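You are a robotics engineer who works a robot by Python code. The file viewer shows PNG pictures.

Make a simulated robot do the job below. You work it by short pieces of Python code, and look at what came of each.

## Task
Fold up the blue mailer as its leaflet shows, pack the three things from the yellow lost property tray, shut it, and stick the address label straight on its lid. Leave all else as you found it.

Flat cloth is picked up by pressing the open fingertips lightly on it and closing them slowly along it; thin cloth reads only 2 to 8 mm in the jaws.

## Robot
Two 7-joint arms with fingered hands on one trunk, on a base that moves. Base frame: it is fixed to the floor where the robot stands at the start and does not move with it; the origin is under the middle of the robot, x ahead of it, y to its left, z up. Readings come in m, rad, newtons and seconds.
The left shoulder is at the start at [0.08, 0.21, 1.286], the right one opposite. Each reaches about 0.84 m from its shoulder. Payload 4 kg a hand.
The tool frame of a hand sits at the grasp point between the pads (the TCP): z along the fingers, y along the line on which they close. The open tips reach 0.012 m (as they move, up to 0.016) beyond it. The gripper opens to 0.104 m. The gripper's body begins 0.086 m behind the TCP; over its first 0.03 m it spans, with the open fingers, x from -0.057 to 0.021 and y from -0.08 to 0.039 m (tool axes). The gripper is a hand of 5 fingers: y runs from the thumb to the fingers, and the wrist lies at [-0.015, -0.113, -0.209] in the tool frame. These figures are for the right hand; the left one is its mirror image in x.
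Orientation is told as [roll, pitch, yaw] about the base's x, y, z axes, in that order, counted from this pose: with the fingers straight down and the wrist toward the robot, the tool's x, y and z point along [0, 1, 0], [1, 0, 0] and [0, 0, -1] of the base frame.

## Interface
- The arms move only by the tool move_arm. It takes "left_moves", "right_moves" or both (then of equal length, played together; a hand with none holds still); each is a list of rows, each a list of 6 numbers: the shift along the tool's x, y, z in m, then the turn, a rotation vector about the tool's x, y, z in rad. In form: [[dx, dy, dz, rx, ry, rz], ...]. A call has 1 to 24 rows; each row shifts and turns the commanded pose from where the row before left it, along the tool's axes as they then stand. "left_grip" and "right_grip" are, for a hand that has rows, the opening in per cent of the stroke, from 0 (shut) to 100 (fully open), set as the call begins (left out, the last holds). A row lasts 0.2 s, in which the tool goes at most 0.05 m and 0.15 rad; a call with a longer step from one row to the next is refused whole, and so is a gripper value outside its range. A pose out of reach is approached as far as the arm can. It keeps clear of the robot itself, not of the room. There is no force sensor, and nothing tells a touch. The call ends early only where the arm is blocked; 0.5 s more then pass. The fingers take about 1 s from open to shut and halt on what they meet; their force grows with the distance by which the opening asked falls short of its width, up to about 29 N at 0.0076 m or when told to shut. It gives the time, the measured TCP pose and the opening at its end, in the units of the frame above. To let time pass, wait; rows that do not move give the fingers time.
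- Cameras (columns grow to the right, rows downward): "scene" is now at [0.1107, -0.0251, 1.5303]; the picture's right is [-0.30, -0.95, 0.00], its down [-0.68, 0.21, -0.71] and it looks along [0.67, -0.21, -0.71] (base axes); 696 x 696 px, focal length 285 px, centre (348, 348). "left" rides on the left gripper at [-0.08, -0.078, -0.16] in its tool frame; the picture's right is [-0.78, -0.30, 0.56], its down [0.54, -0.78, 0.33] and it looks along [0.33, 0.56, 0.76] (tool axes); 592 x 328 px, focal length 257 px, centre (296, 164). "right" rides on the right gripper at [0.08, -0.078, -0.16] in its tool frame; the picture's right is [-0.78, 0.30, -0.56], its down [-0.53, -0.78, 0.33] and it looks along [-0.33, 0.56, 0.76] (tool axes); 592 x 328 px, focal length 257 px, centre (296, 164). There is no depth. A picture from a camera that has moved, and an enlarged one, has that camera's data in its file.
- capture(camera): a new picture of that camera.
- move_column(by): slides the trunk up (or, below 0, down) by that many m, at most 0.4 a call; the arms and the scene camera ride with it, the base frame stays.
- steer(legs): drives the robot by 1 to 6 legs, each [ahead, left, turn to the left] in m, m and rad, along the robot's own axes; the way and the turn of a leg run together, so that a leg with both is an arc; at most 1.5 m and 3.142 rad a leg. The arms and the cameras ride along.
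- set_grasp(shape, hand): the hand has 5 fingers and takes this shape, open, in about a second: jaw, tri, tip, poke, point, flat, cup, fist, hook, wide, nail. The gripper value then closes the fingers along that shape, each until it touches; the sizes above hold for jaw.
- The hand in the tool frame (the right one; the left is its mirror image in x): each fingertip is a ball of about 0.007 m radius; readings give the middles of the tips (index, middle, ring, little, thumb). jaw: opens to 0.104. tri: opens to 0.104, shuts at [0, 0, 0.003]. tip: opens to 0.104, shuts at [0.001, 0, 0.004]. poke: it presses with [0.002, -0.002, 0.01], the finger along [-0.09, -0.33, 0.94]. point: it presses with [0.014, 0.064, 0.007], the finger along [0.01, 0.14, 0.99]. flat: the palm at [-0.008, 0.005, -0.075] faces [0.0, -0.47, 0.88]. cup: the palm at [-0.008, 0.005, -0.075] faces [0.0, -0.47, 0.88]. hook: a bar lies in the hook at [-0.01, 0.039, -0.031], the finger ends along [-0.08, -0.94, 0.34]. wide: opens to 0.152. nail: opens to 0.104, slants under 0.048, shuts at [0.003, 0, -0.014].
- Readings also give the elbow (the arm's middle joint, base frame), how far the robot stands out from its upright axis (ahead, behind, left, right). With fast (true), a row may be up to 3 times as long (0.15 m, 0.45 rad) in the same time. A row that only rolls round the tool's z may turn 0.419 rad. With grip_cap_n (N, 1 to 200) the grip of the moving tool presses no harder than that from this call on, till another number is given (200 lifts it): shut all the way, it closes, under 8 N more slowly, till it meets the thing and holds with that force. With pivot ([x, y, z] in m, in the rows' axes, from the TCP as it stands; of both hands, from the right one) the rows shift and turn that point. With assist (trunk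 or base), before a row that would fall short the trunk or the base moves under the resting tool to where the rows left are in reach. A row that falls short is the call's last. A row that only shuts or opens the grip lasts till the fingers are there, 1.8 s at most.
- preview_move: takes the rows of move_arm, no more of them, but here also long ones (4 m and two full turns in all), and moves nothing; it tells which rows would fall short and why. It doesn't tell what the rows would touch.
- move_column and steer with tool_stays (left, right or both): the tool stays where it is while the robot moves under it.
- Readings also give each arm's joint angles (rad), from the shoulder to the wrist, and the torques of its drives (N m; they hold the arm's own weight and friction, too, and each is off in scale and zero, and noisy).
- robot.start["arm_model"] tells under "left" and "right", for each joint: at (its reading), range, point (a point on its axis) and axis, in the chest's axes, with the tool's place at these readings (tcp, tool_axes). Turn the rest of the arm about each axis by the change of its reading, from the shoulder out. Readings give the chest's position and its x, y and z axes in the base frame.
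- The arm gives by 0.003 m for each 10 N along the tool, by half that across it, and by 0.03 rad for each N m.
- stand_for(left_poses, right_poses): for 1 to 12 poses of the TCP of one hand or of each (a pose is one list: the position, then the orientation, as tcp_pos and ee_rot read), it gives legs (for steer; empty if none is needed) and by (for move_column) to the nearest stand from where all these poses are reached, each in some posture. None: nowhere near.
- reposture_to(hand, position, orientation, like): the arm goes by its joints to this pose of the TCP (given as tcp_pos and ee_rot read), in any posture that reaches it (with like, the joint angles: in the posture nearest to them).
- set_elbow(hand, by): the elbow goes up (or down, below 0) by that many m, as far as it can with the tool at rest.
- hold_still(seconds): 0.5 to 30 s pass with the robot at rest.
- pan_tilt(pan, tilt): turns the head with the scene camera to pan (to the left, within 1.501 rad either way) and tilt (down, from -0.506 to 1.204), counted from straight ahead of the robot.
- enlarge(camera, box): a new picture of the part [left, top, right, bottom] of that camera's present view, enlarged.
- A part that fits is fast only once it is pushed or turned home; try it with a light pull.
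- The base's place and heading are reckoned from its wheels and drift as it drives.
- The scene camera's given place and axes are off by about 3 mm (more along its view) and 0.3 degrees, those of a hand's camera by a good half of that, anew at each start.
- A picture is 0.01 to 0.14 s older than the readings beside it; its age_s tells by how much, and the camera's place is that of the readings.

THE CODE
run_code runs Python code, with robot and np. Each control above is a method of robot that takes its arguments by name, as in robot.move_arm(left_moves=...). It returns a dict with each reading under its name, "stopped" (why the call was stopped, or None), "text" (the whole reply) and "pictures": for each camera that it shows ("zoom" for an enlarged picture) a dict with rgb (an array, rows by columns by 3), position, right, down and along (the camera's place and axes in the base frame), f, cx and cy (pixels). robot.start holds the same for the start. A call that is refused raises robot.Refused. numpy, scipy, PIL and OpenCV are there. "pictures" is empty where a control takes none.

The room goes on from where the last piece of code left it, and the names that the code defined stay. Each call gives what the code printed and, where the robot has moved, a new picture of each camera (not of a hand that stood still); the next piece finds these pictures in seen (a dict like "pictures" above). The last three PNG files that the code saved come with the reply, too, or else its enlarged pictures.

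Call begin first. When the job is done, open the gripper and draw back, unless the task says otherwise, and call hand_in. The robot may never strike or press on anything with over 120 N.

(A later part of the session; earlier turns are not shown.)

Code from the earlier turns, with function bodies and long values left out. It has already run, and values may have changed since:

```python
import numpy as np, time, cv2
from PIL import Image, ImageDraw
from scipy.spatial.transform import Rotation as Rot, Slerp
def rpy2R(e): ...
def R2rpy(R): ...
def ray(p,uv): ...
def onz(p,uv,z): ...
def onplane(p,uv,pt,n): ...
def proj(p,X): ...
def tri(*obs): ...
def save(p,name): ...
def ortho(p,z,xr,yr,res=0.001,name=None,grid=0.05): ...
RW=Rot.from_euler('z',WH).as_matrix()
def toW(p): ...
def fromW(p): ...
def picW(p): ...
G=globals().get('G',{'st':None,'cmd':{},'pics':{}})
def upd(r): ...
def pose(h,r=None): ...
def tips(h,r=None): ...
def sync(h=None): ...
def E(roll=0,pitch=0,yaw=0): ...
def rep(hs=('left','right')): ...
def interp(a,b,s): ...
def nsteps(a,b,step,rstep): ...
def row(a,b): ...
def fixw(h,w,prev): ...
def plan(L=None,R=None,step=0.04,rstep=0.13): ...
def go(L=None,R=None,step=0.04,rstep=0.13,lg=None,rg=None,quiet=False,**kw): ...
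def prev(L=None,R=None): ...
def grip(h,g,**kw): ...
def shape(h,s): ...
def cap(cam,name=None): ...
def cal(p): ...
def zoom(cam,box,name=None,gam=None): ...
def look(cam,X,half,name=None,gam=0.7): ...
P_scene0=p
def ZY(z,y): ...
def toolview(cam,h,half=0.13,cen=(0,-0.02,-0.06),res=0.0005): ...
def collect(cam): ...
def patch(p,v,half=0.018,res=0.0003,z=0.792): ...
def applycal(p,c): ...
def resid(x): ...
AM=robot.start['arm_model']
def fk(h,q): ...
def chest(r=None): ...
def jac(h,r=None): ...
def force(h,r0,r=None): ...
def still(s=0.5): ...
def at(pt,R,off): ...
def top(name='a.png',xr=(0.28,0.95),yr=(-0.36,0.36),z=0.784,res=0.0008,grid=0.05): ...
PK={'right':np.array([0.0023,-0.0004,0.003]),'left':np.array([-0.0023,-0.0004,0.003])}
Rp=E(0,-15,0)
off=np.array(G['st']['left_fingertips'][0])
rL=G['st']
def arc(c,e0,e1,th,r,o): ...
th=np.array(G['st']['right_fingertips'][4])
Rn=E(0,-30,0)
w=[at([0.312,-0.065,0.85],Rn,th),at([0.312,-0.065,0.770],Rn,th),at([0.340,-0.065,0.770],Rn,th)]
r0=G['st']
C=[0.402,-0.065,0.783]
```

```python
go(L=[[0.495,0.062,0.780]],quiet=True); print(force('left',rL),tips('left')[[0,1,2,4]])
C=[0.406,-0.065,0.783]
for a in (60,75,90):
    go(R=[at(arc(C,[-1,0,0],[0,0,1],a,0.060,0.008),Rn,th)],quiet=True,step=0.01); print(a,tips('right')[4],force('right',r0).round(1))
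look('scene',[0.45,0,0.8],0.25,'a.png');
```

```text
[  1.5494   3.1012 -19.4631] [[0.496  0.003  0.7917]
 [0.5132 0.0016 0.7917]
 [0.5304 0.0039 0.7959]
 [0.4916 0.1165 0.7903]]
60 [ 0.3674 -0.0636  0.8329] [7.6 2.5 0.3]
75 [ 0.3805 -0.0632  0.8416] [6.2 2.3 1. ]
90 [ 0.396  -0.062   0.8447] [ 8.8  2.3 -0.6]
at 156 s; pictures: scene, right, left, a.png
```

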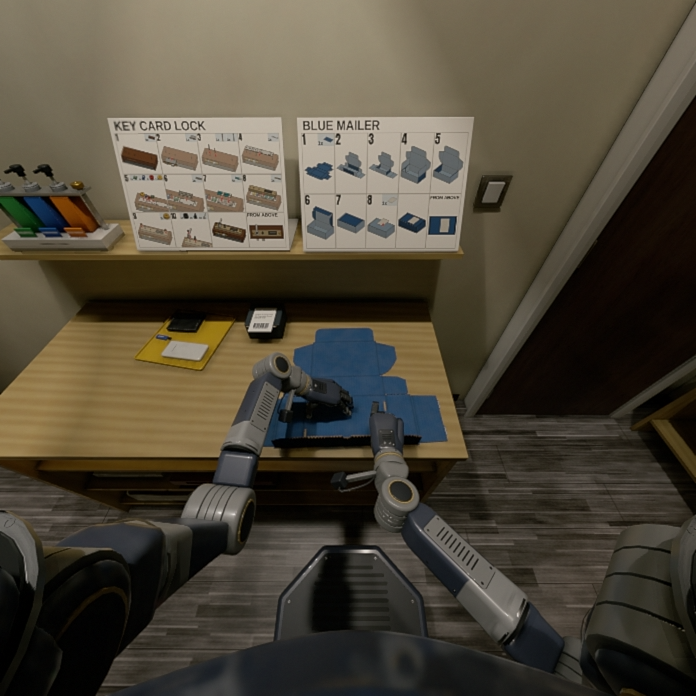

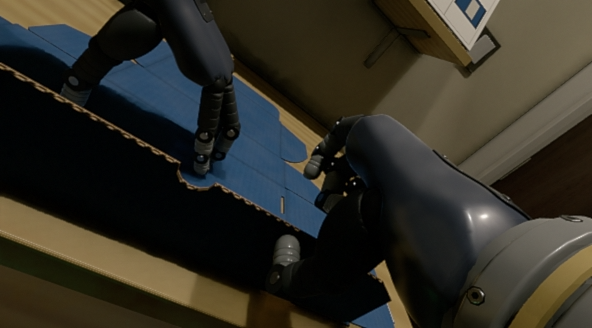

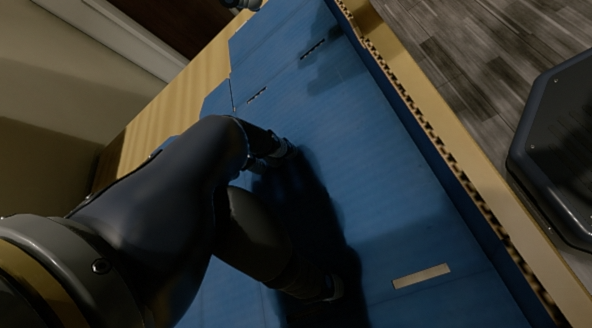

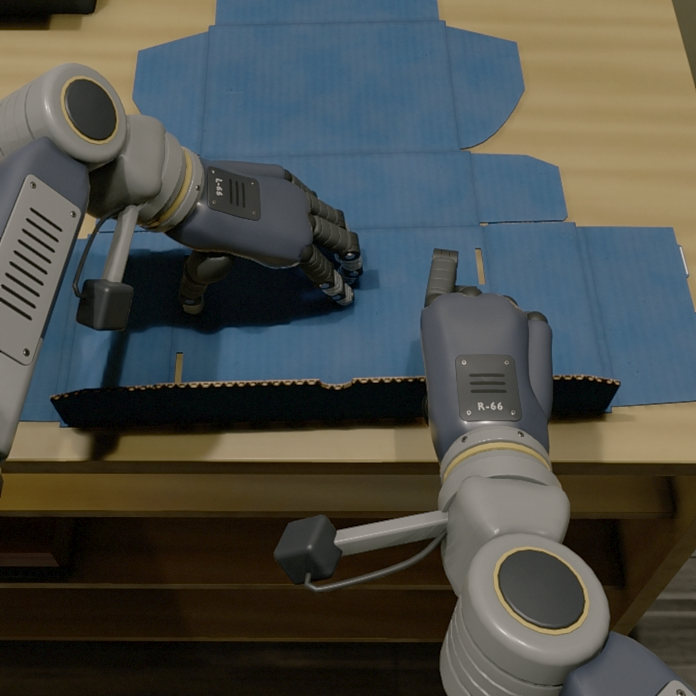

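```python
go(R=[at(arc(C,[-1,0,0],[0,0,1],105,0.060,0.008),Rn,th)],quiet=True,step=0.01); print(tips('right')[4])
pA=look('scene',[0.45,0,0.8],0.25)
go(R=[at(arc(C,[-1,0,0],[0,0,1],a,0.060,0.008),Rn,th) for a in (90,75,60,45)],quiet=True,step=0.01)
pB=look('scene',[0.45,0,0.8],0.25)
Image.fromarray(np.hstack([pA['rgb'],pB['rgb']]).astype(np.uint8)).save('a.png')
# flat geometry
q=cal(P_scene0)
def orthoB(p,c,psi,z,ur,vr,res,grid=0.01):
    us=np.arange(ur[1],ur[0],-res); vs=np.arange(vr[1],vr[0],-res); U,V=np.meshgrid(us,vs,indexing='ij')
    P=np.stack([c[0]+U*np.cos(psi)-V*np.sin(psi),c[1]+U*np.sin(psi)+V*np.cos(psi),np.full_like(U,z)],-1)
    uv=proj(p,P).astype(np.float32)-0.5
    im=cv2.remap(np.asarray(p['rgb']).astype(np.uint8),uv[...,0],uv[...,1],cv2.INTER_CUBIC); return im,us,vs
im,us,vs=orthoB(q,(0.5695,0.009),-0.0135,0.783,(-0.16,0.38),(-0.29,0.29),0.0005)
g=im.astype(float).mean(2)
from scipy.signal import find_peaks
prof=g[:,(abs(vs)<0.09)&(abs(vs)>0.02)].mean(1); hp=cv2.GaussianBlur(prof[:,None],(0,0),6)[:,0]-prof
print('u creases',us[find_peaks(hp,height=1.0,distance=6)[0]])
for lo,hi in ((-0.06,0.06),(-0.13,-0.09),(0.09,0.13),(0.19,0.27)):
    prof=g[(us>lo)&(us<hi)].mean(0); hp=cv2.GaussianBlur(prof[None],(0,0),5)[0]-prof
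    print('v creases',lo,vs[find_peaks(hp,height=1.6,distance=5)[0]])
m=((im[...,2].astype(int)-im[...,0])>-3).astype(np.uint8)
cs,_=cv2.findContours(m,cv2.RETR_EXTERNAL,cv2.CHAIN_APPROX_NONE); c=max(cs,key=cv2.contourArea); c=cv2.approxPolyDP(c,2.5,True)[:,0]
print(np.round(np.c_[us[c[:,1]],vs[c[:,0]]]*1000,1).tolist())
```

```text
[ 0.4111 -0.0629  0.8446]
u creases [ 0.3645  0.3135  0.2985  0.149   0.0765 -0.0765 -0.1495]
v creases -0.06 [ 0.27    0.2     0.193   0.12    0.116   0.11   -0.1115 -0.1175 -0.121  -0.1945 -0.201  -0.2715 -0.276 ]
v creases -0.13 [ 0.188   0.117  -0.1175 -0.1895]
v creases 0.09 [ 0.1875  0.1165 -0.118  -0.1895]
v creases 0.19 [ 0.279   0.2325  0.2205  0.171   0.108  -0.11   -0.173 ]
[[358.5, 97.0], [347.0, 102.5], [302.5, 103.0], [297.5, 108.0], [292.5, 109.0], [271.0, 168.0], [268.0, 171.5], [225.0, 172.0], [211.5, 170.0], [186.0, 155.0], [168.5, 141.0], [158.0, 128.0], [151.0, 112.0], [146.0, 120.5], [143.5, 164.0], [131.5, 187.5], [87.0, 188.5], [78.5, 185.0], [77.0, 192.5], [73.0, 194.5], [70.0, 269.5], [56.5, 270.0], [53.5, 272.0], [29.0, 272.5], [23.5, 270.0], [-23.5, 270.0], [-28.0, 272.5], [-53.5, 272.5], [-56.5, 270.5], [-70.0, 270.0], [-74.0, 195.0], [-78.0, 192.5], [-78.5, 186.0], [-83.5, 188.5], [-131.0, 188.5], [-144.5, 162.5], [-146.5, 127.0], [-149.5, 115.5], [-149.5, 11.5], [-141.0, 6.0], [-139.0, -3.0], [-144.5, -10.5], [-149.5, -13.0], [-149.5, -118.0], [-147.5, -120.5], [-144.5, -165.0], [-132.5, -189.0], [-85.0, -190.0], [-80.5, -187.0], [-78.5, -188.0], [-78.5, -193.0], [-74.0, -198.5], [-71.5, -269.5], [-70.0, -271.5], [-57.0, -272.0], [-53.5, -274.5], [-28.0, -274.0], [-25.5, -272.0], [53.0, -274.0], [56.0, -272.0], [70.0, -271.0], [72.5, -197.5], [76.5, -194.5], [77.5, -188.0], [79.5, -187.0], [83.5, -190.0], [130.5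, -190.0], [143.5, -165.5], [146.5, -120.5], [150.5, -116.5], [152.5, -117.5], [159.0, -132.0], [170.5, -145.0], [193.0, -162.0], [214.0, -173.5], [268.5, -173.5], [291.5, -112.0], [297.0, -110.5], [300.5, -105.5], [346.0, -105.0], [357.5, -100.0], [363.5, -92.5], [365.5, -59.5], [364.0, -55.0], [365.0, 19.5], [363.5, 30.0], [365.5, 36.0], [364.0, 40.5], [365.0, 62.5], [363.0, 65.5], [365.0, 71.5], [365.0, 84.0]]
at 162 s; pictures: scene, right, a.png
```

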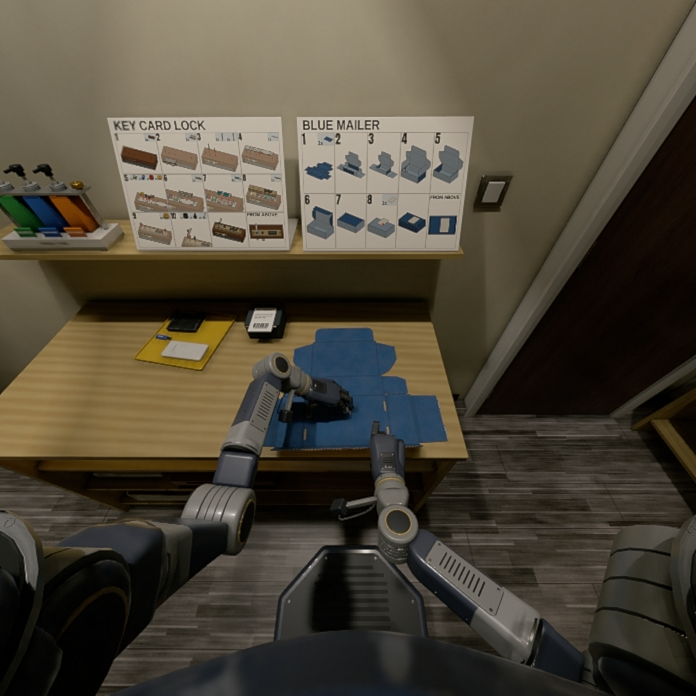

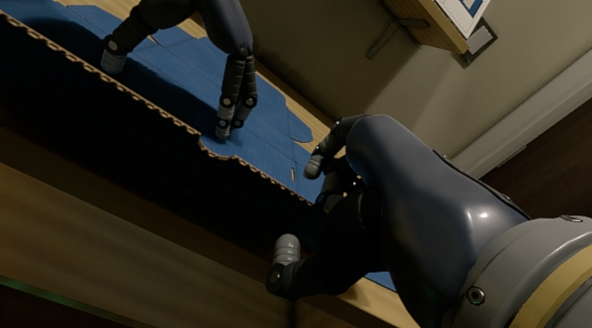

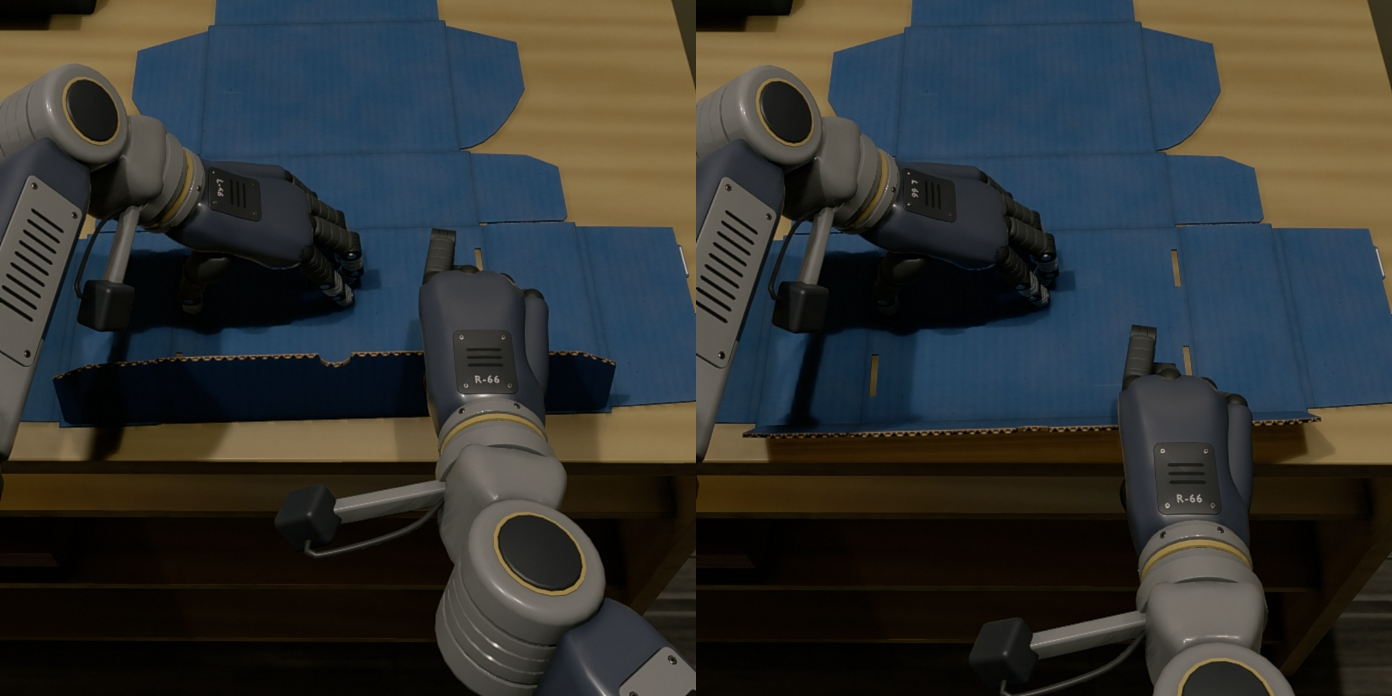

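```python
lib6=r'''
from scipy.optimize import least_squares
def _m(pl,su=1,sv=1): return np.array([[su*a,sv*b,0] for a,b in pl])/1000.
PAN={}
def addp(n,par,hp,out,pl): PAN[n]=dict(par=par,hp=np.array([*hp,0])/1000.,ax=np.cross([*out,0],[0,0,1.]),poly=pl)
PAN['floor']=dict(par=None,poly=_m([(-76.5,-120.5),(76.5,-120.5),(76.5,120.5),(-76.5,120.5)]))
addp('F','floor',(-76.5,0),(-1,0),_m([(-76.5,-117.3),(-149.5,-117.3),(-149.5,-11),(-139,0),(-149.5,11),(-149.5,117.3),(-76.5,117.3)]))
addp('B','floor',(76.5,0),(1,0),_m([(76.5,-117.3),(149,-117.3),(149,117.3),(76.5,117.3)]))
addp('lid','B',(149,0),(1,0),_m([(149,-109),(298.5,-109),(298.5,109),(149,109)]))
addp('tuck','lid',(298.5,0),(1,0),_m([(298.5,-104),(347,-104),(358,-99),(365,-87),(365,87),(358,99),(347,104),(298.5,104)]))
ear=[(79,117.3),(79,186),(83,189),(131,189),(144,164),(146.5,117.3)]
for s,sv in (('L',1),('R',-1)):
    addp('eF'+s,'F',(0,117.3*sv),(0,sv),_m(ear,-1,sv))
    addp('eB'+s,'B',(0,117.3*sv),(0,sv),_m(ear,1,sv))
    addp('S'+s,'floor',(0,120.5*sv),(0,sv),_m([(-77,120.5),(-77,194),(77,194),(77,120.5)],1,sv))
    addp('T'+s,'S'+s,(0,194*sv),(0,sv),_m([(-73,194),(-73,200.5),(73,200.5),(73,194)],1,sv))
    addp('I'+s,'T'+s,(0,200.5*sv),(0,sv),_m([(-73,200.5),(-70,271),(-56,271),(-54,273.3),(-27,273.3),(-25,271),(25,271),(27,273.3),(54,273.3),(56,271),(70,271),(73,200.5)],1,sv))
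    addp('d'+s,'lid',(0,109*sv),(0,sv),_m([(151,109),(152,117),(158,130),(169,143),(190,159),(213,172.5),(269,172.5),(292.5,109)],1,sv))
BOX=globals().get('BOX') or dict(x=0.48,y=0.01,z=0.7825,psi=0,rx=0,ry=0,**{k:0. for k in PAN if k!='floor'})
def ptf(n,b=None):
    b=b or BOX
    if n=='floor': return Rot.from_euler('xyz',np.radians([b['rx'],b['ry'],b['psi']])).as_matrix(),np.array([b['x'],b['y'],b['z']])
    P=PAN[n]; R,t=ptf(P['par'],b); Ri=Rot.from_rotvec(P['ax']*np.radians(b[n])).as_matrix()
    return R@Ri, t+R@(P['hp']-Ri@P['hp'])
def bp(n,u,v,w=0,b=None):
    R,t=ptf(n,b); return R@np.array([u,v,w])/1000.+t
def poly(n,b=None):
    R,t=ptf(n,b); return PAN[n]['poly']@R.T+t
def overlay(p,name=None,b=None,gam=0.6,hands=False,pans=None):
    im=(255*(np.asarray(p['rgb'])/255.)**gam).astype(np.uint8).copy(); ov=im.copy()
    for n in (pans or PAN):
        P=poly(n,b)
        if ((P-p['position'])@p['along']).min()<0.02: continue
        cv2.polylines(ov,[np.round((proj(p,P)-0.5)*16).astype(np.int32)],True,(255,60,60),1,cv2.LINE_AA,4)
    im=(0.35*im+0.65*ov).astype(np.uint8)
    if name: Image.fromarray(im).save(name)
    return im
def fit(obs,free,b=None,store=True):
    b=dict(b or BOX); sc=np.array([0.001 if k in 'xyz' else 1 for k in free])
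    def res(x):
        c=dict(b); c.update(zip(free,x*sc)); o=[]
        for p,n,u,v,uv in obs:
            X=bp(n,u,v,0,c); o+=list((proj(p,X)-uv)*((X-p['position'])@p['along'])/p['f']*1000)
        return np.array(o)
    s=least_squares(res,np.array([b[k] for k in free])/sc); b.update(zip(free,map(float,s.x*sc)))
    print({k:round(b[k],4 if k in 'xyz' else 1) for k in free},'res mm',np.round(np.hypot(*s.fun.reshape(-1,2).T),1))
    if store: BOX.update(b)
    return b
'''
open('lib.py','a').write(lib6); exec(lib6)
fit([(pB,'floor',40,-114,(479,267)),(pB,'floor',-40,114,(178,376)),(pB,'dR',269,-172.5,(517,43)),(pB,'dL',269,172.5,(138,52)),(pB,'eFR',-131,-189,(625,420)),(pB,'eFL',-131,189,(47,434))],['x','y','psi','F'])
b2=fit([(pA,'eFR',-131,-189,(615,363)),(pA,'eFL',-131,189,(53,380))],['F'],store=False)
Image.fromarray(np.hstack([overlay(pA,b=b2),overlay(pB)])).save('a.png')
```

```text
{'x': 0.4829, 'y': 0.0102, 'psi': 1.4, 'F': 62.5} res mm [0.8 1.8 1.6 0.9 0.8 0.7]
{'F': 100.2} res mm [0.8 0.9]
at 162 s; pictures: a.png
```

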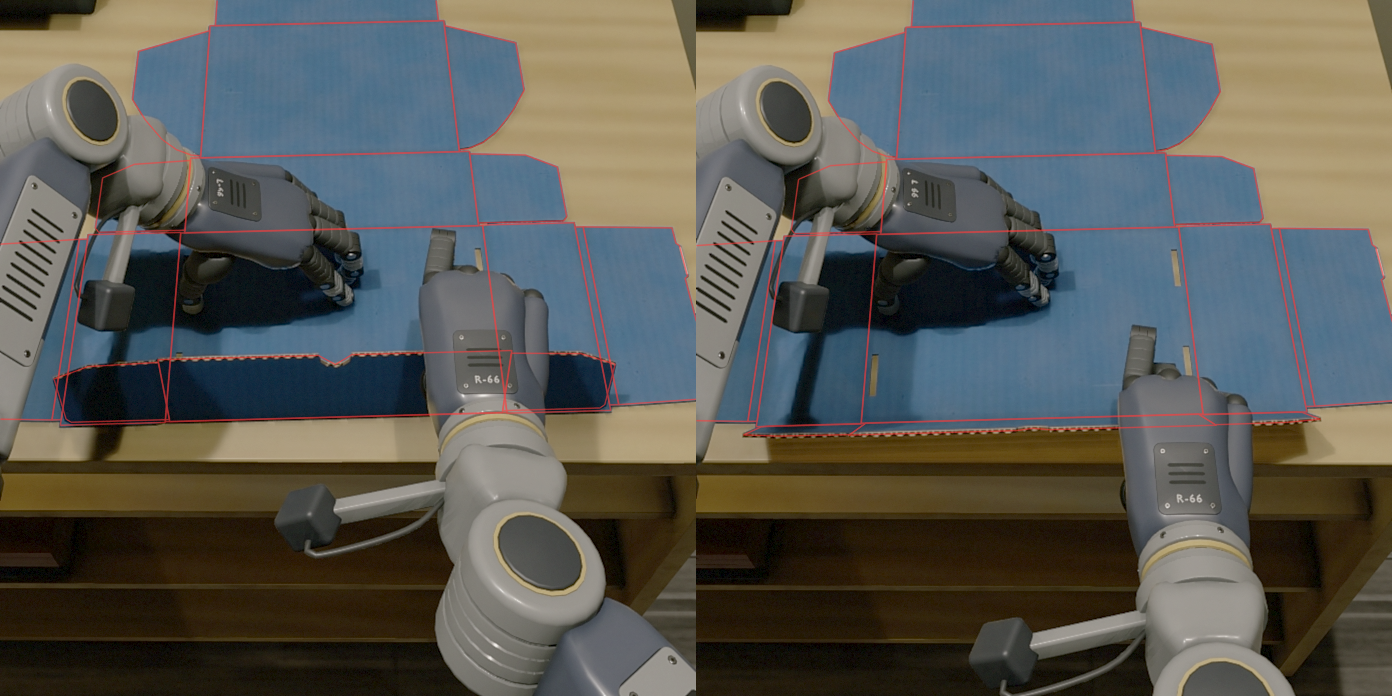

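```python
C=[0.408,-0.065,0.783]
go(R=[at(arc(C,[-1,0,0],[0,0,1],a,0.060,0.008),Rn,th) for a in (60,75,90,105,118,129)],quiet=True,step=0.01); print(tips('right')[4])
pA=look('scene',[0.45,0,0.8],0.25)
go(R=[at(arc(C,[-1,0,0],[0,0,1],a,0.060,0.008),Rn,th) for a in (115,100,85,70)],quiet=True,step=0.01)
pB=look('scene',[0.45,0,0.8],0.25)
Image.fromarray(np.hstack([overlay(pA,b=dict(BOX,F=127)),overlay(pB,b=dict(BOX,F=88))])).save('a.png')
```

```text
[ 0.4368 -0.0622  0.8372]
at 170 s; pictures: scene, right, a.png
```

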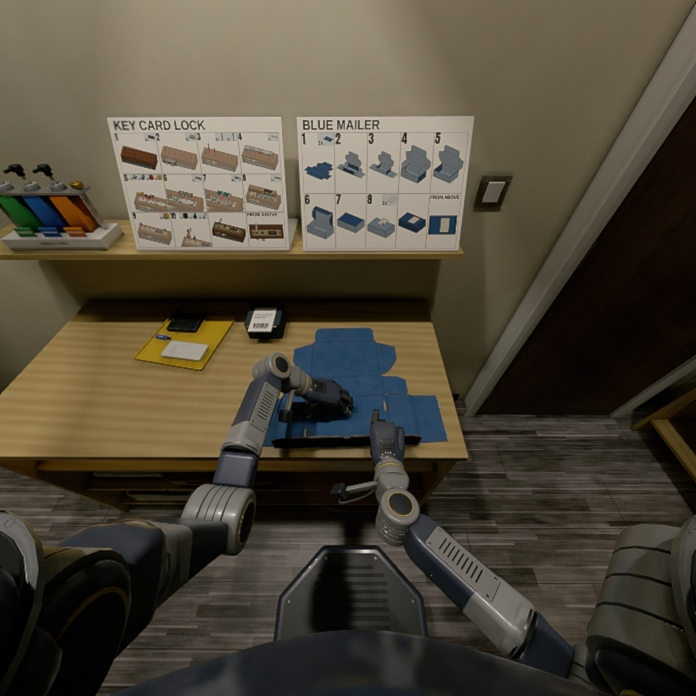

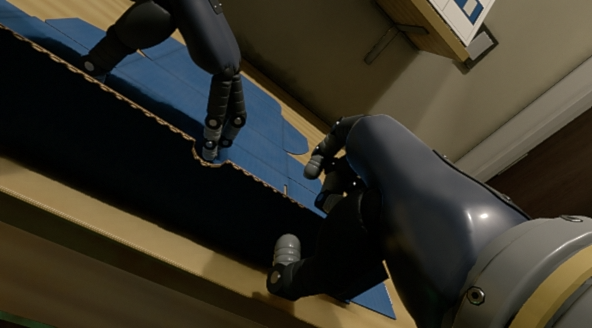

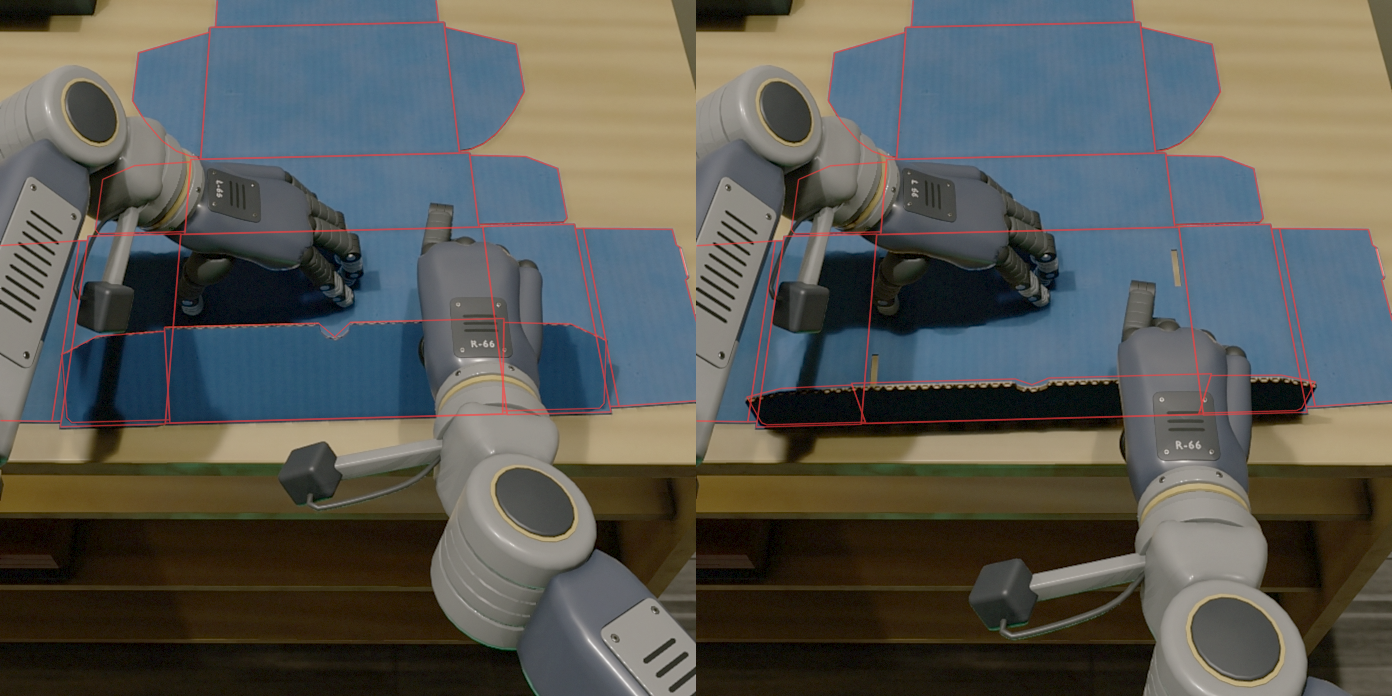

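```python
fit([(pB,'eFR',-131,-189,(619,384)),(pB,'eFL',-131,189,(51,398))],['F'])
lib7=r'''
from scipy.optimize import brentq
TZ=0.781
MCP=np.array([[0.011,0.034,-0.085],[-0.009,0.036,-0.083],[-0.028,0.034,-0.085],[-0.047,0.028,-0.091]])
TIPS={('poke',0):[[0.0023,-0.0004,0.003],[-0.0094,-0.0036,-0.0464],[-0.025,-0.0066,-0.0552],[-0.0385,-0.0075,-0.062],[0.007,-0.0027,-0.0409]],
('point',0):[[0.0141,0.0589,0.0025],[-0.0095,-0.0067,-0.0576],[-0.0248,-0.0097,-0.0625],[-0.0374,-0.0097,-0.0672],[0.0169,0.0308,-0.0268]]}
def tipsof(s,g=0):
    if s in('poke','point'): return np.array(TIPS[(s,0)])
    a=0.007+0.052*g/100; cur=[[-0.009,-0.004,-0.047],[-0.025,-0.007,-0.055],[-0.037,-0.008,-0.062]]
    if s=='jaw': return np.array([[0.006,a,0.004],[-0.011,a,0.004],[-0.028,a,0],[-0.043,max(a,0.04),-0.015],[0,-a,0.003]])
    if s=='tri': return np.array([[0.008,a,0.004],[-0.01,a,0.004]]+cur[1:]+[[0,-a,0.003]])
    if s=='tip': return np.array([[0.0005,a,0.0035]]+cur+[[0,-a,0.003]])
    if s=='nail': return np.array([[0.001,a,-0.014]]+cur+[[0.001,-a,-0.0145]])
def hspheres(h,s,g=0):
    T=tipsof(s,g); S=[]
    def seg(a,b,r,n,tag):
        for t in np.linspace(0,1,n): S.append((np.array(a)*(1-t)+np.array(b)*t,r,tag))
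    for i in range(4):
        L=np.array([0.047,0.026,0.02])*(0.88 if i==3 else 1.0)*(1.03 if i==1 else 1); d=T[i]-MCP[i]; D=np.hypot(d[1],d[2])
        ch=lambda q:np.cumsum(L*np.exp(1j*np.array([0,-q,-1.7*q])))
        q=0 if abs(ch(0)[-1])<=D else brentq(lambda q:abs(ch(q)[-1])-D,0,2.2)
        c=ch(q); c=c*(d[2]+1j*d[1])/c[-1]
        P=[MCP[i]]+[MCP[i]+[d[0]*f,z.imag,z.real] for f,z in zip((0.5,0.8,1),c)]
        seg(P[0],P[1],0.009,5,'f%d'%i);seg(P[1],P[2],0.008,4,'f%d'%i);seg(P[2],P[3],0.007,4,'f%dtip'%i)
    f=g/100
    m,ip={'poke':((0.012,-0.042,-0.052),(0.01,-0.018,-0.028)),'point':((0.015,-0.018,-0.054),(0.016,0.011,-0.031)),'nail':((0.005,-0.04,-0.054),(0.002,-0.025-0.055*f,-0.021))}.get(s,((0.003,-0.026-0.016*f,-0.051),(0,-0.016-0.038*f,-0.018)))
    seg((0.005,-0.024,-0.095),m,0.013,5,'th');seg(m,ip,0.009,4,'th');seg(ip,T[4],0.0075,4,'thtip')
    for x in(-0.042,-0.017,0.006): seg((x,0.025,-0.092),(x,-0.035,-0.122),0.016,5,'palm')
    seg((-0.015,-0.05,-0.135),(-0.015,-0.085,-0.172),0.036,3,'wrist'); seg((-0.015,-0.113,-0.209),(-0.015,-0.113,-0.209),0.055,1,'wrist')
    seg((0.08,-0.08,-0.165),(0.08,-0.08,-0.165),0.024,1,'cam'); seg((0.02,-0.08,-0.165),(0.07,-0.08,-0.165),0.009,4,'cam')
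    P=np.array([a for a,_,_ in S]); 
    if h=='left': P[:,0]*=-1
    return P,np.array([r for _,r,_ in S]),[t for _,_,t in S]
def pdist(P,n,b=None):
    R,t=ptf(n,b); Q=(P-t)@R; pl=PAN[n]['poly'][:,:2].astype(np.float32)*1000
    d=np.array([max(0,-cv2.pointPolygonTest(pl,(float(q[0]*1000),float(q[1]*1000)),True))/1000 for q in Q])
    return np.hypot(d,Q[:,2])-0.001
def clear(h,s,g,ps,b=None,other=None,lim=0.012):
    P,r,tag=hspheres(h,s,g); P=ps[0]+P@ps[1].T; out={}
    D={n:pdist(P,n,b)-r for n in PAN}
    D['table']=np.linalg.norm(np.c_[np.maximum(0,0.373-P[:,0]),np.maximum(0,-0.307-P[:,1]),np.maximum(0,P[:,2]-TZ)],axis=1)-r
    if other:
        P2,r2,_=hspheres(*other[:3]); P2=other[3][0]+P2@other[3][1].T
        D['other']=(np.linalg.norm(P[:,None]-P2[None],axis=2)-r2[None]).min(1)-r-0.015
    for n,d in D.items():
        i=d.argmin()
        if d[i]<lim: out[n]='%s %.0f'%(tag[i],d[i]*1000)
    return out
def tipoff(h,s,g=0,i=0):
    t=tipsof(s,g)[i].copy()
    if h=='left': t[0]*=-1
    return t
def RX(a): return Rot.from_euler('x',a,degrees=True).as_matrix()
def RY(a): return Rot.from_euler('y',a,degrees=True).as_matrix()
def RZ(a): return Rot.from_euler('z',a,degrees=True).as_matrix()
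'''
open('lib.py','a').write(lib7); exec(lib7)
print(clear('right','nail',45,pose('right')),clear('left','jaw',100,pose('left')))
go(R=[at([0.35,-0.065,0.85],Rn,th),at([0.35,-0.065,0.90],Rn,th),([0.40,-0.33,1.0],E(0,-10,20))],L=[[0.495,0.062,0.80],[0.495,0.062,0.90],([0.43,0.05,0.92],E(0,0,0))])
```

```text
{'F': 86.9} res mm [0.5 0.4]
{'F': 'f1 9'} {'floor': 'thtip -2', 'SL': 'thtip 5', 'table': 'thtip 0'}
left p [0.4568 0.0548 0.9122] rpy [  0.1  -0.1 -35.5] err mm [26.8  4.8 -7.8] deg 35.5 gap 0.0977 jaw q [-0.18  0.17 -0.08  1.79  0.23 -1.35 -0.33]
right p [ 0.3917 -0.2053  0.9536] rpy [ -0.8 -19.7  10.9] err mm [ -8.3 124.7 -46.4] deg 13.4 gap 0.0463 nail q [-1.5  -1.16  0.76  2.24  2.86  0.73 -1.85]
at 176 s; pictures: scene, right, left
```

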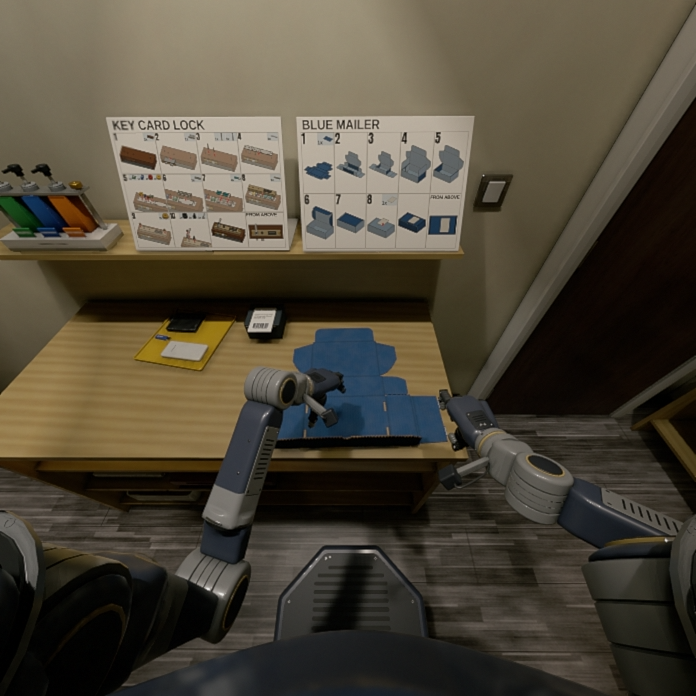

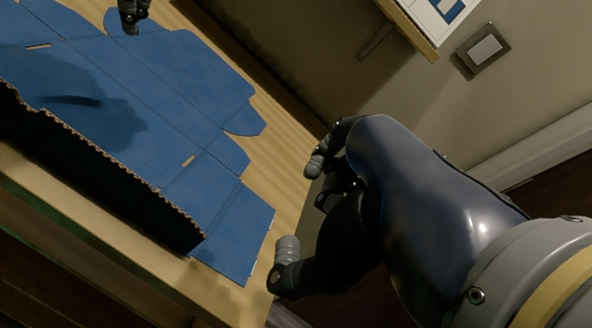

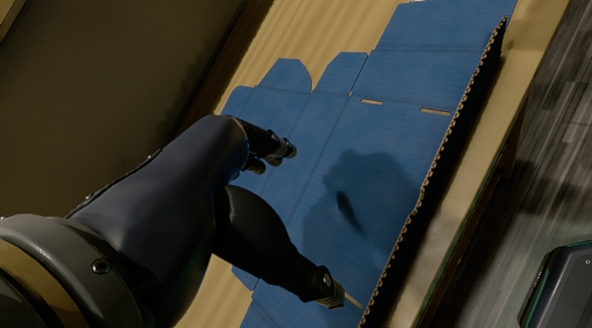

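```python
print(G['st']['text'][:700]); print(G['st'].keys())
```

```text
t: 175.4
left_tcp_pos: [0.6098, -0.3424, 0.9122]
left_ee_rot: [0.002, -0.002, -0.797]
left_finger_gap: 0.0977
left_shape: jaw
left_fingertips: [[-0.0058, 0.0568, 0.0026], [0.0112, 0.0587, 0.0035], [0.0286, 0.059, -0.0011], [0.0428, 0.0562, -0.0191], [0.0, -0.0601, 0.0008]]
left_joint angles: [-0.183, 0.169, -0.082, 1.794, 0.227, -1.349, -0.332]
left_joint torques: [-0.03, 6.87, 0.77, 5.09, 0.39, 0.82, -0.13]
left_elbow: [0.2941, -0.1357, 0.9902]
right_tcp_pos: [0.4999, -0.587, 0.9536]
right_ee_rot: [-0.014, -0.344, 0.014]
right_finger_gap: 0.0463
right_shape: nail
right_fingertips: [[0.0013, 0.0293, -0.0146], [-0.0087, -0.0047, -0.047], [-0.0254, -0.0082, -0.0558], [-0.0369, -0.0083, -0.062]
dict_keys(['stopped', 'text', 't', 'left_tcp_pos', 'left_ee_rot', 'left_finger_gap', 'left_shape', 'left_fingertips', 'left_joint angles', 'left_joint torques', 'left_elbow', 'right_tcp_pos', 'right_ee_rot', 'right_finger_gap', 'right_shape', 'right_fingertips', 'right_joint angles', 'right_joint torques', 'right_elbow', 'right hand out of reach, approached as far as the arm can', "left joints allow a turn about the tool's z of", "right joints allow a turn about the tool's z of", 'trunk travel left (down, up)', 'robot x, y, heading', 'stands out', 'chest position', 'chest axes', 'head pan, tilt', 'pictures'])
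at 176 s; pictures: none, as the robot has not moved
```

```python
print({k:v for k,v in G['st'].items() if 'reach' in k or 'allow' in k})
lib8=r'''
def prevr(L=None,R=None):
    seq=plan(L,R,1.0,1.0); n=min(24,len(next(iter(seq.values())))-1)
    a={h+'_moves':[row(seq[h][k],seq[h][k+1]) for k in range(n)] for h in seq}
    t=robot.preview_move(**a)['text']
    return '\n'.join(l for l in t.split('\n') if 'fingertips' not in l)
prev=prevr
def go(L=None,R=None,step=0.04,rstep=0.13,lg=None,rg=None,quiet=False,check=True,**kw):
    if check:
        t=prevr(L,R)
        if 'fall short' in t: raise RuntimeError('PREVIEW: '+t)
    seq=plan(L,R,step,rstep); n=len(next(iter(seq.values())))-1
    for i in range(0,n,24):
        a=dict(kw); j=min(n,i+24)
        for h in seq:
            a[h+'_moves']=[row(seq[h][k],seq[h][k+1]) for k in range(i,j)]
        if i==0:
            if lg is not None: a['left_grip']=lg
            if rg is not None: a['right_grip']=rg
        r=upd(robot.move_arm(**a))
        for h in seq: G['cmd'][h]=seq[h][j]
        odd={k:v for k,v in r.items() if k not in robot.start and 'allow a turn' not in k}
        if odd: print('NOTE',odd)
        if r['stopped'] or any('reach' in k for k in odd):
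            print('STOPPED:',r['stopped']); rep(list(seq)); 
            for h in seq: sync(h)
            raise RuntimeError('stopped')
    if not quiet: rep(list(seq))
    return r
QN={'left':np.array([0.1,0.3,0.1,1.6,0.0,-1.2,0.0]),'right':np.array([0.1,0.3,0.1,1.6,0.0,-1.2,0.0])}
def ik(h,ps,q0=None,dz=0,qn=None,w=0.02):
    c,C=chest(); c=c+[0,0,dz]; rg=np.array(AM[h]['range']); qn=QN[h] if qn is None else np.array(qn); q0=qn if q0 is None else q0
    def res(q):
        p,R,_,_=fk(h,q); return np.r_[(c+C@p-ps[0])*10,Rot.from_matrix(C@R@ps[1].T).as_rotvec()*2,(q-qn)*w*np.array([1,1,1,.3,.5,.3,.3])]
    s=least_squares(res,np.clip(q0,rg[:,0]+.06,rg[:,1]-.06),bounds=(rg[:,0]+.05,rg[:,1]-.05))
    pts=fk(h,s.x)[2]@C.T+c
    return s.x, float(np.linalg.norm(s.fun[:6])/10), pts[3], pts[5]
def repost(h,ps,like=None):
    if like is None: like=ik(h,ps)[0]
    r=upd(robot.reposture_to(hand=h,position=[float(a) for a in fromW(ps[0])],orientation=[float(a) for a in R2rpy(RW@ps[1])],like=[float(a) for a in like]))
    if r['stopped']: print('STOPPED',r['stopped']); sync(h)
    else: G['cmd'][h]=(np.array(ps[0],float),ps[1])
    rep([h]); return r
'''
open('lib.py','a').write(lib8); exec(lib8)
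sync()
ps=(np.array([0.42,-0.33,1.0]),E(0,0,20)); print(ik('right',ps))
repost('right',ps)
go(L=[([0.43,0.05,0.92],E(0,0,0))])
```

```text
{'right hand out of reach, approached as far as the arm can': 'row 11 (row 11: joint 2, 5 at its end (1 is at the shoulder); short by 0.014 m and 0.035 rad)', "left joints allow a turn about the tool's z of": [3.316, -3.665], "right joints allow a turn about the tool's z of": [5.934, 0.0]}
(array([ 0.3533,  0.3502,  0.3142,  1.9488,  0.4548, -1.8836, -0.7868]), 8.781761800291299e-06, array([ 0.1618, -0.2357,  0.9991]), array([ 0.3186, -0.3829,  1.2092]))
right p [ 0.4201 -0.3291  1.0007] rpy [ 0.1 -0.3 19.9] err mm [0.1 0.9 0.7] deg 0.3 gap 0.0463 nail q [ 0.36  0.35  0.32  1.96  0.47 -1.89 -0.78]
left p [0.4302 0.0501 0.9209] rpy [-0.1 -0.2  0.1] err mm [0.2 0.1 0.9] deg 0.2 gap 0.0977 jaw q [-0.37  0.1  -0.19  1.9  -0.31 -1.44  0.52]
at 184 s; pictures: scene, right, left
```

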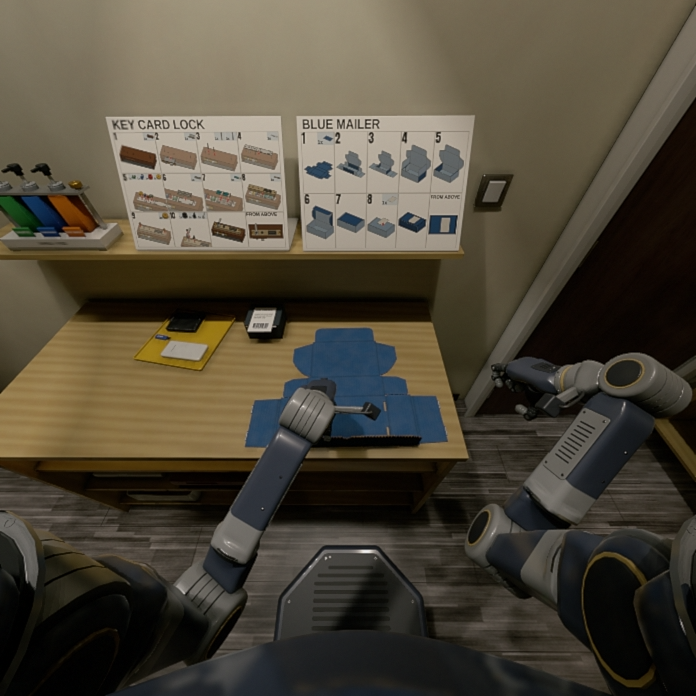

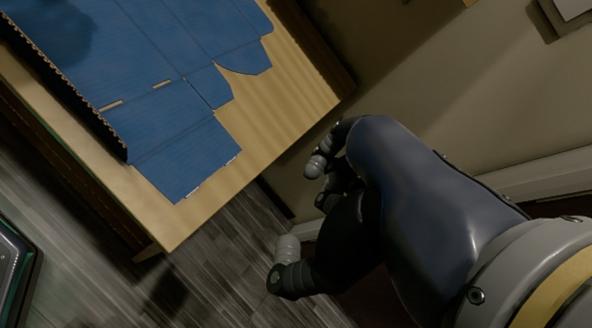

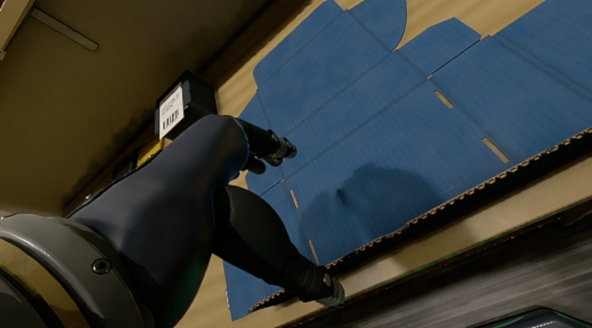

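```python
bt=dict(BOX,x=0.52,y=-0.1935,psi=-90)
off=tipoff('right','point')
q=None
for dz in (-0.2,):
  for t,al,roll in ((-15,25,0),(0,25,0),(20,10,0),(40,0,0),(60,-10,0),(80,-25,0),(100,-35,0),(115,-42,0),(130,-48,0)):
    b=dict(bt,B=max(t,0))
    R=RX(al)@ZY([0,1,0],[1,0,0])@RZ(roll)
    ps=at(bp('B',76.5+60,-70,-8.5,dict(bt,B=t)),R,off)
    q,e,el,wr=ik('right',ps,q,dz)
    print(t,clear('right','point',0,ps,b),q.round(2),round(e,4),el,wr)
for u in (20,-35):
    ps=(bp('floor',u,-50,12,bt),E(0,0,-90))
    print(ik('left',ps,None,-0.2))
    for t in (0,90,110,130): print(u,t,clear('left','tri',10,ps,dict(bt,B=t)))
```

```text
-15 {'table': 'f0tip 12'} [ 1.08  0.41 -0.23  0.54  1.84 -1.96 -0.28] 0.0001 [ 0.1237 -0.3021  0.8025] [ 0.2777 -0.5053  0.643 ]
0 {'B': 'f0tip 0', 'lid': 'f0tip 5', 'dR': 'th 11'} [ 1.08  0.38 -0.19  0.63  1.83 -1.96 -0.21] 0.0001 [ 0.121  -0.2956  0.8001] [ 0.2777 -0.5095  0.6583]
20 {'B': 'f0tip 1', 'lid': 'f0tip 6'} [ 1.03  0.35 -0.01  0.93  1.61 -1.96 -0.16] 0.0001 [ 0.1234 -0.2836  0.7972] [ 0.2777 -0.5327  0.7297]
40 {'B': 'f0tip 1', 'lid': 'f0tip 7'} [ 0.98  0.33  0.06  1.14  1.51 -1.96 -0.11] 0.0001 [ 0.1244 -0.2745  0.7952] [ 0.2777 -0.5331  0.7855]
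60 {'B': 'f0tip 1', 'lid': 'f0tip 7'} [ 0.9   0.3   0.13  1.35  1.41 -1.96 -0.07] 0.0001 [ 0.1259 -0.2651  0.7935] [ 0.2777 -0.5208  0.8384]
80 {'B': 'f0tip 0', 'lid': 'f0tip 7'} [ 0.81  0.29  0.19  1.6   1.26 -1.96 -0.07] 0.0001 [ 0.1285 -0.2564  0.7925] [ 0.2777 -0.4929  0.9032]
100 {'B': 'f0tip 1', 'lid': 'f0tip 7'} [ 0.65  0.26  0.29  1.77  1.13 -1.96 -0.07] 0.0 [ 0.1307 -0.2426  0.791 ] [ 0.2777 -0.458   0.9407]
115 {'B': 'f0tip 1', 'lid': 'f0tip 7'} [ 0.47  0.24  0.42  1.89  1.01 -1.96 -0.09] 0.0 [ 0.1326 -0.2283  0.7902] [ 0.2777 -0.4291  0.9605]
130 {'B': 'f0tip 1', 'lid': 'f0tip 7'} [ 0.4   0.2   0.4   1.98  0.93 -1.91 -0.1 ] 0.0 [ 0.1225 -0.2205  0.7882] [ 0.2777 -0.4012  0.9718]
(array([-0.5974,  0.9412, -0.1185,  0.9451,  0.5838, -1.4462, -0.8258]), 2.0206036976454758e-05, array([0.2721, 0.0811, 0.893 ]), array([ 0.4849, -0.1001,  1.0037]))
20 0 {'floor': 'f0tip 0', 'table': 'f0tip 2'}
20 90 {'floor': 'f0tip 0', 'B': 'f1 8', 'lid': 'f1 9', 'table': 'f0tip 2'}
20 110 {'floor': 'f0tip 0', 'B': 'f1 -9', 'lid': 'palm -11', 'table': 'f0tip 2'}
20 130 {'floor': 'f0tip 0', 'B': 'f1 -9', 'lid': 'wrist -26', 'tuck': 'wrist -44', 'dR': 'cam -8', 'table': 'f0tip 2'}
(array([-0.4913,  0.8384, -0.1273,  1.1313,  0.6161, -1.5555, -0.8543]), 1.5666473088316205e-05, array([0.2662, 0.1123, 0.8704]), array([ 0.4849, -0.0451,  1.0037]))
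-35 0 {'floor': 'f0tip 0', 'F': 'th 3', 'table': 'f0tip 2'}
-35 90 {'floor': 'f0tip 0', 'F': 'th 3', 'table': 'f0tip 2'}
-35 110 {'floor': 'f0tip 0', 'F': 'th 3', 'table': 'f0tip 2'}
-35 130 {'floor': 'f0tip 0', 'F': 'th 3', 'lid': 'palm -16', 'tuck': 'wrist -17', 'table': 'f0tip 2'}
at 184 s; pictures: none, as the robot has not moved
```

```python
go(L=[([0.45,0.22,1.08],E(0,0,0))],R=[([0.44,-0.30,1.08],E(0,-15,20))])
r=upd(robot.steer(legs=[[0,-0.2,0]])); print(r['robot x, y, heading'],r['stopped'])
r=upd(robot.move_column(by=-0.13)); sync(); print(chest(),r['trunk travel left (down, up)']); rep()
upd(robot.pan_tilt(pan=0.0,tilt=0.9))
p=look('scene',[0.55,-0.05,0.8],0.33); overlay(p,'a.png');
```

```text
left p [0.4501 0.2193 1.0803] rpy [-0.1 -0.1  0. ] err mm [ 0.1 -0.7  0.3] deg 0.1 gap 0.0977 jaw q [ 0.02  0.52  0.09  2.13  0.03 -2.01 -0.1 ]
right p [ 0.4409 -0.2995  1.0788] rpy [ -0.1 -15.   20. ] err mm [ 0.9  0.5 -1.2] deg 0.1 gap 0.0463 nail q [ 0.33  0.41  0.37  2.1   0.65 -1.88 -0.65]
[0.1127, -0.5102, -0.182] None
(array([ 0.0019, -0.1971,  1.1561]), array([[ 1.    ,  0.0023,  0.0019],
       [-0.0023,  1.    , -0.0003],
       [-0.0019,  0.0002,  1.    ]])) [-0.531, 0.309]
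left p [0.45   0.0206 0.9522] rpy [ 0.  -0.1 -0.1] err mm [0. 0. 0.] deg 0.0 gap 0.0977 jaw q [ 0.02  0.52  0.1   2.13  0.02 -2.01 -0.1 ]
right p [ 0.4398 -0.4965  0.9498] rpy [ -0.2 -15.1  19.9] err mm [0. 0. 0.] deg 0.0 gap 0.0463 nail q [ 0.33  0.41  0.37  2.1   0.65 -1.88 -0.65]
at 195 s; pictures: scene, right, left, a.png
```

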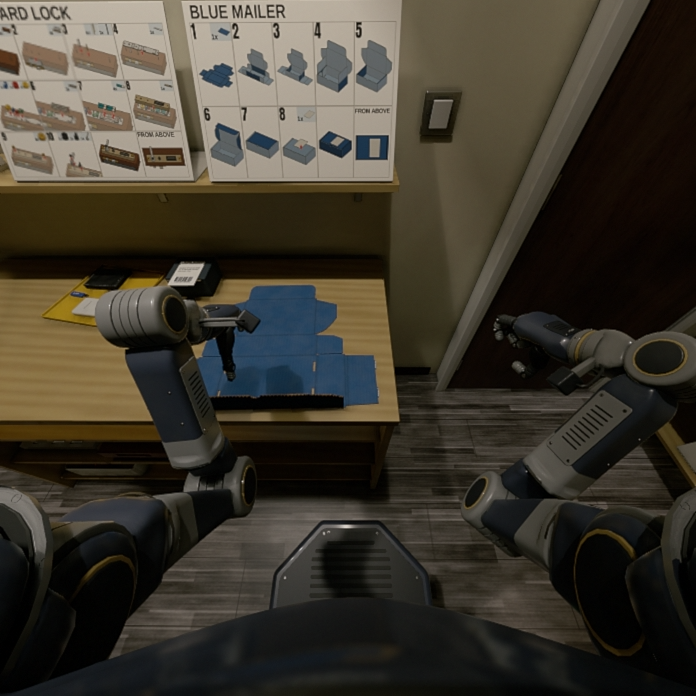

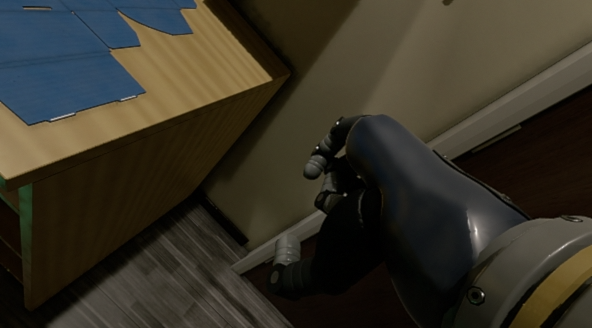

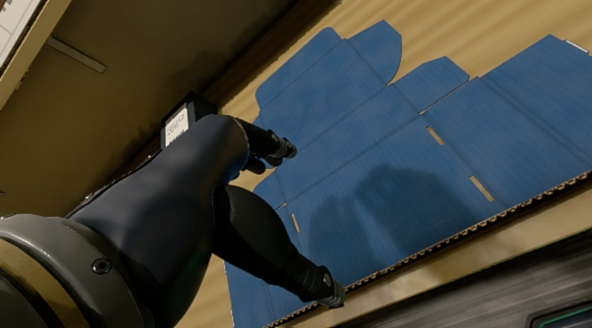

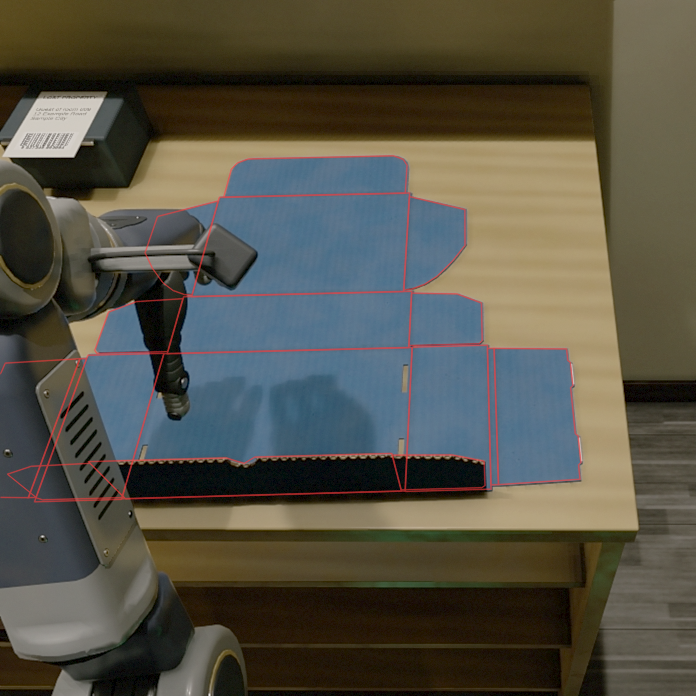

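```python
Rg=RZ(BOX['psi'])@E(0,0,0)
pg=bp('F',-76.5-35,0)
go(L=[(pg+[0,0,0.08],Rg)],R=[([0.36,-0.58,0.98],E(0,-15,20))],lg=40,quiet=True)
go(L=[pg],quiet=True,step=0.03)
grip('left',0); print(G['st']['left_finger_gap'],G['st']['left_fingertips'])
def boxpose(b): return ptf('floor',b)[::-1]
def attach(h):
    t,R=boxpose(BOX); c=G['cmd'][h]; return (R.T@(c[0]-t),R.T@c[1])
def carry(rel,x,y,psi,dz=0):
    R=RZ(psi); return (np.array([x,y,0.7825+dz])+R@rel[0],R@rel[1])
open('lib.py','a').write('''
def boxpose(b): return ptf('floor',b)[::-1]
def attach(h):
    t,R=boxpose(BOX); c=G['cmd'][h]; return (R.T@(c[0]-t),R.T@c[1])
def carry(rel,x,y,psi,dz=0):
    R=RZ(psi); return (np.array([x,y,0.7825+dz])+R@rel[0],R@rel[1])
''')
rel=attach('left')
go(L=[carry(rel,0.53,-0.02,-20,0.002),carry(rel,0.54,-0.06,-50,0.002),carry(rel,0.53,-0.12,-80,0.002),carry(rel,0.52,-0.19,-90,0.001)],step=0.015,rstep=0.06)
BOX.update(x=0.52,y=-0.19,psi=-90)
p=look('scene',[0.52,-0.25,0.8],0.33); overlay(p,'a.png');
```

```text
0.0001 [[-0.0078, 0.0052, 0.004], [0.0111, 0.005, 0.004], [0.0283, 0.0043, 0.0001], [0.0424, 0.0029, -0.0116], [-0.0009, -0.0083, 0.0034]]
left p [ 0.5191 -0.11    0.8169] rpy [  0.1   0.1 -89.9] err mm [-0.9  1.6 -1.5] deg 0.2 gap 0.0001 jaw q [ 0.    0.69 -0.03  1.22  0.69 -1.81 -1.34]
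at 208 s; pictures: scene, right, left, a.png
```

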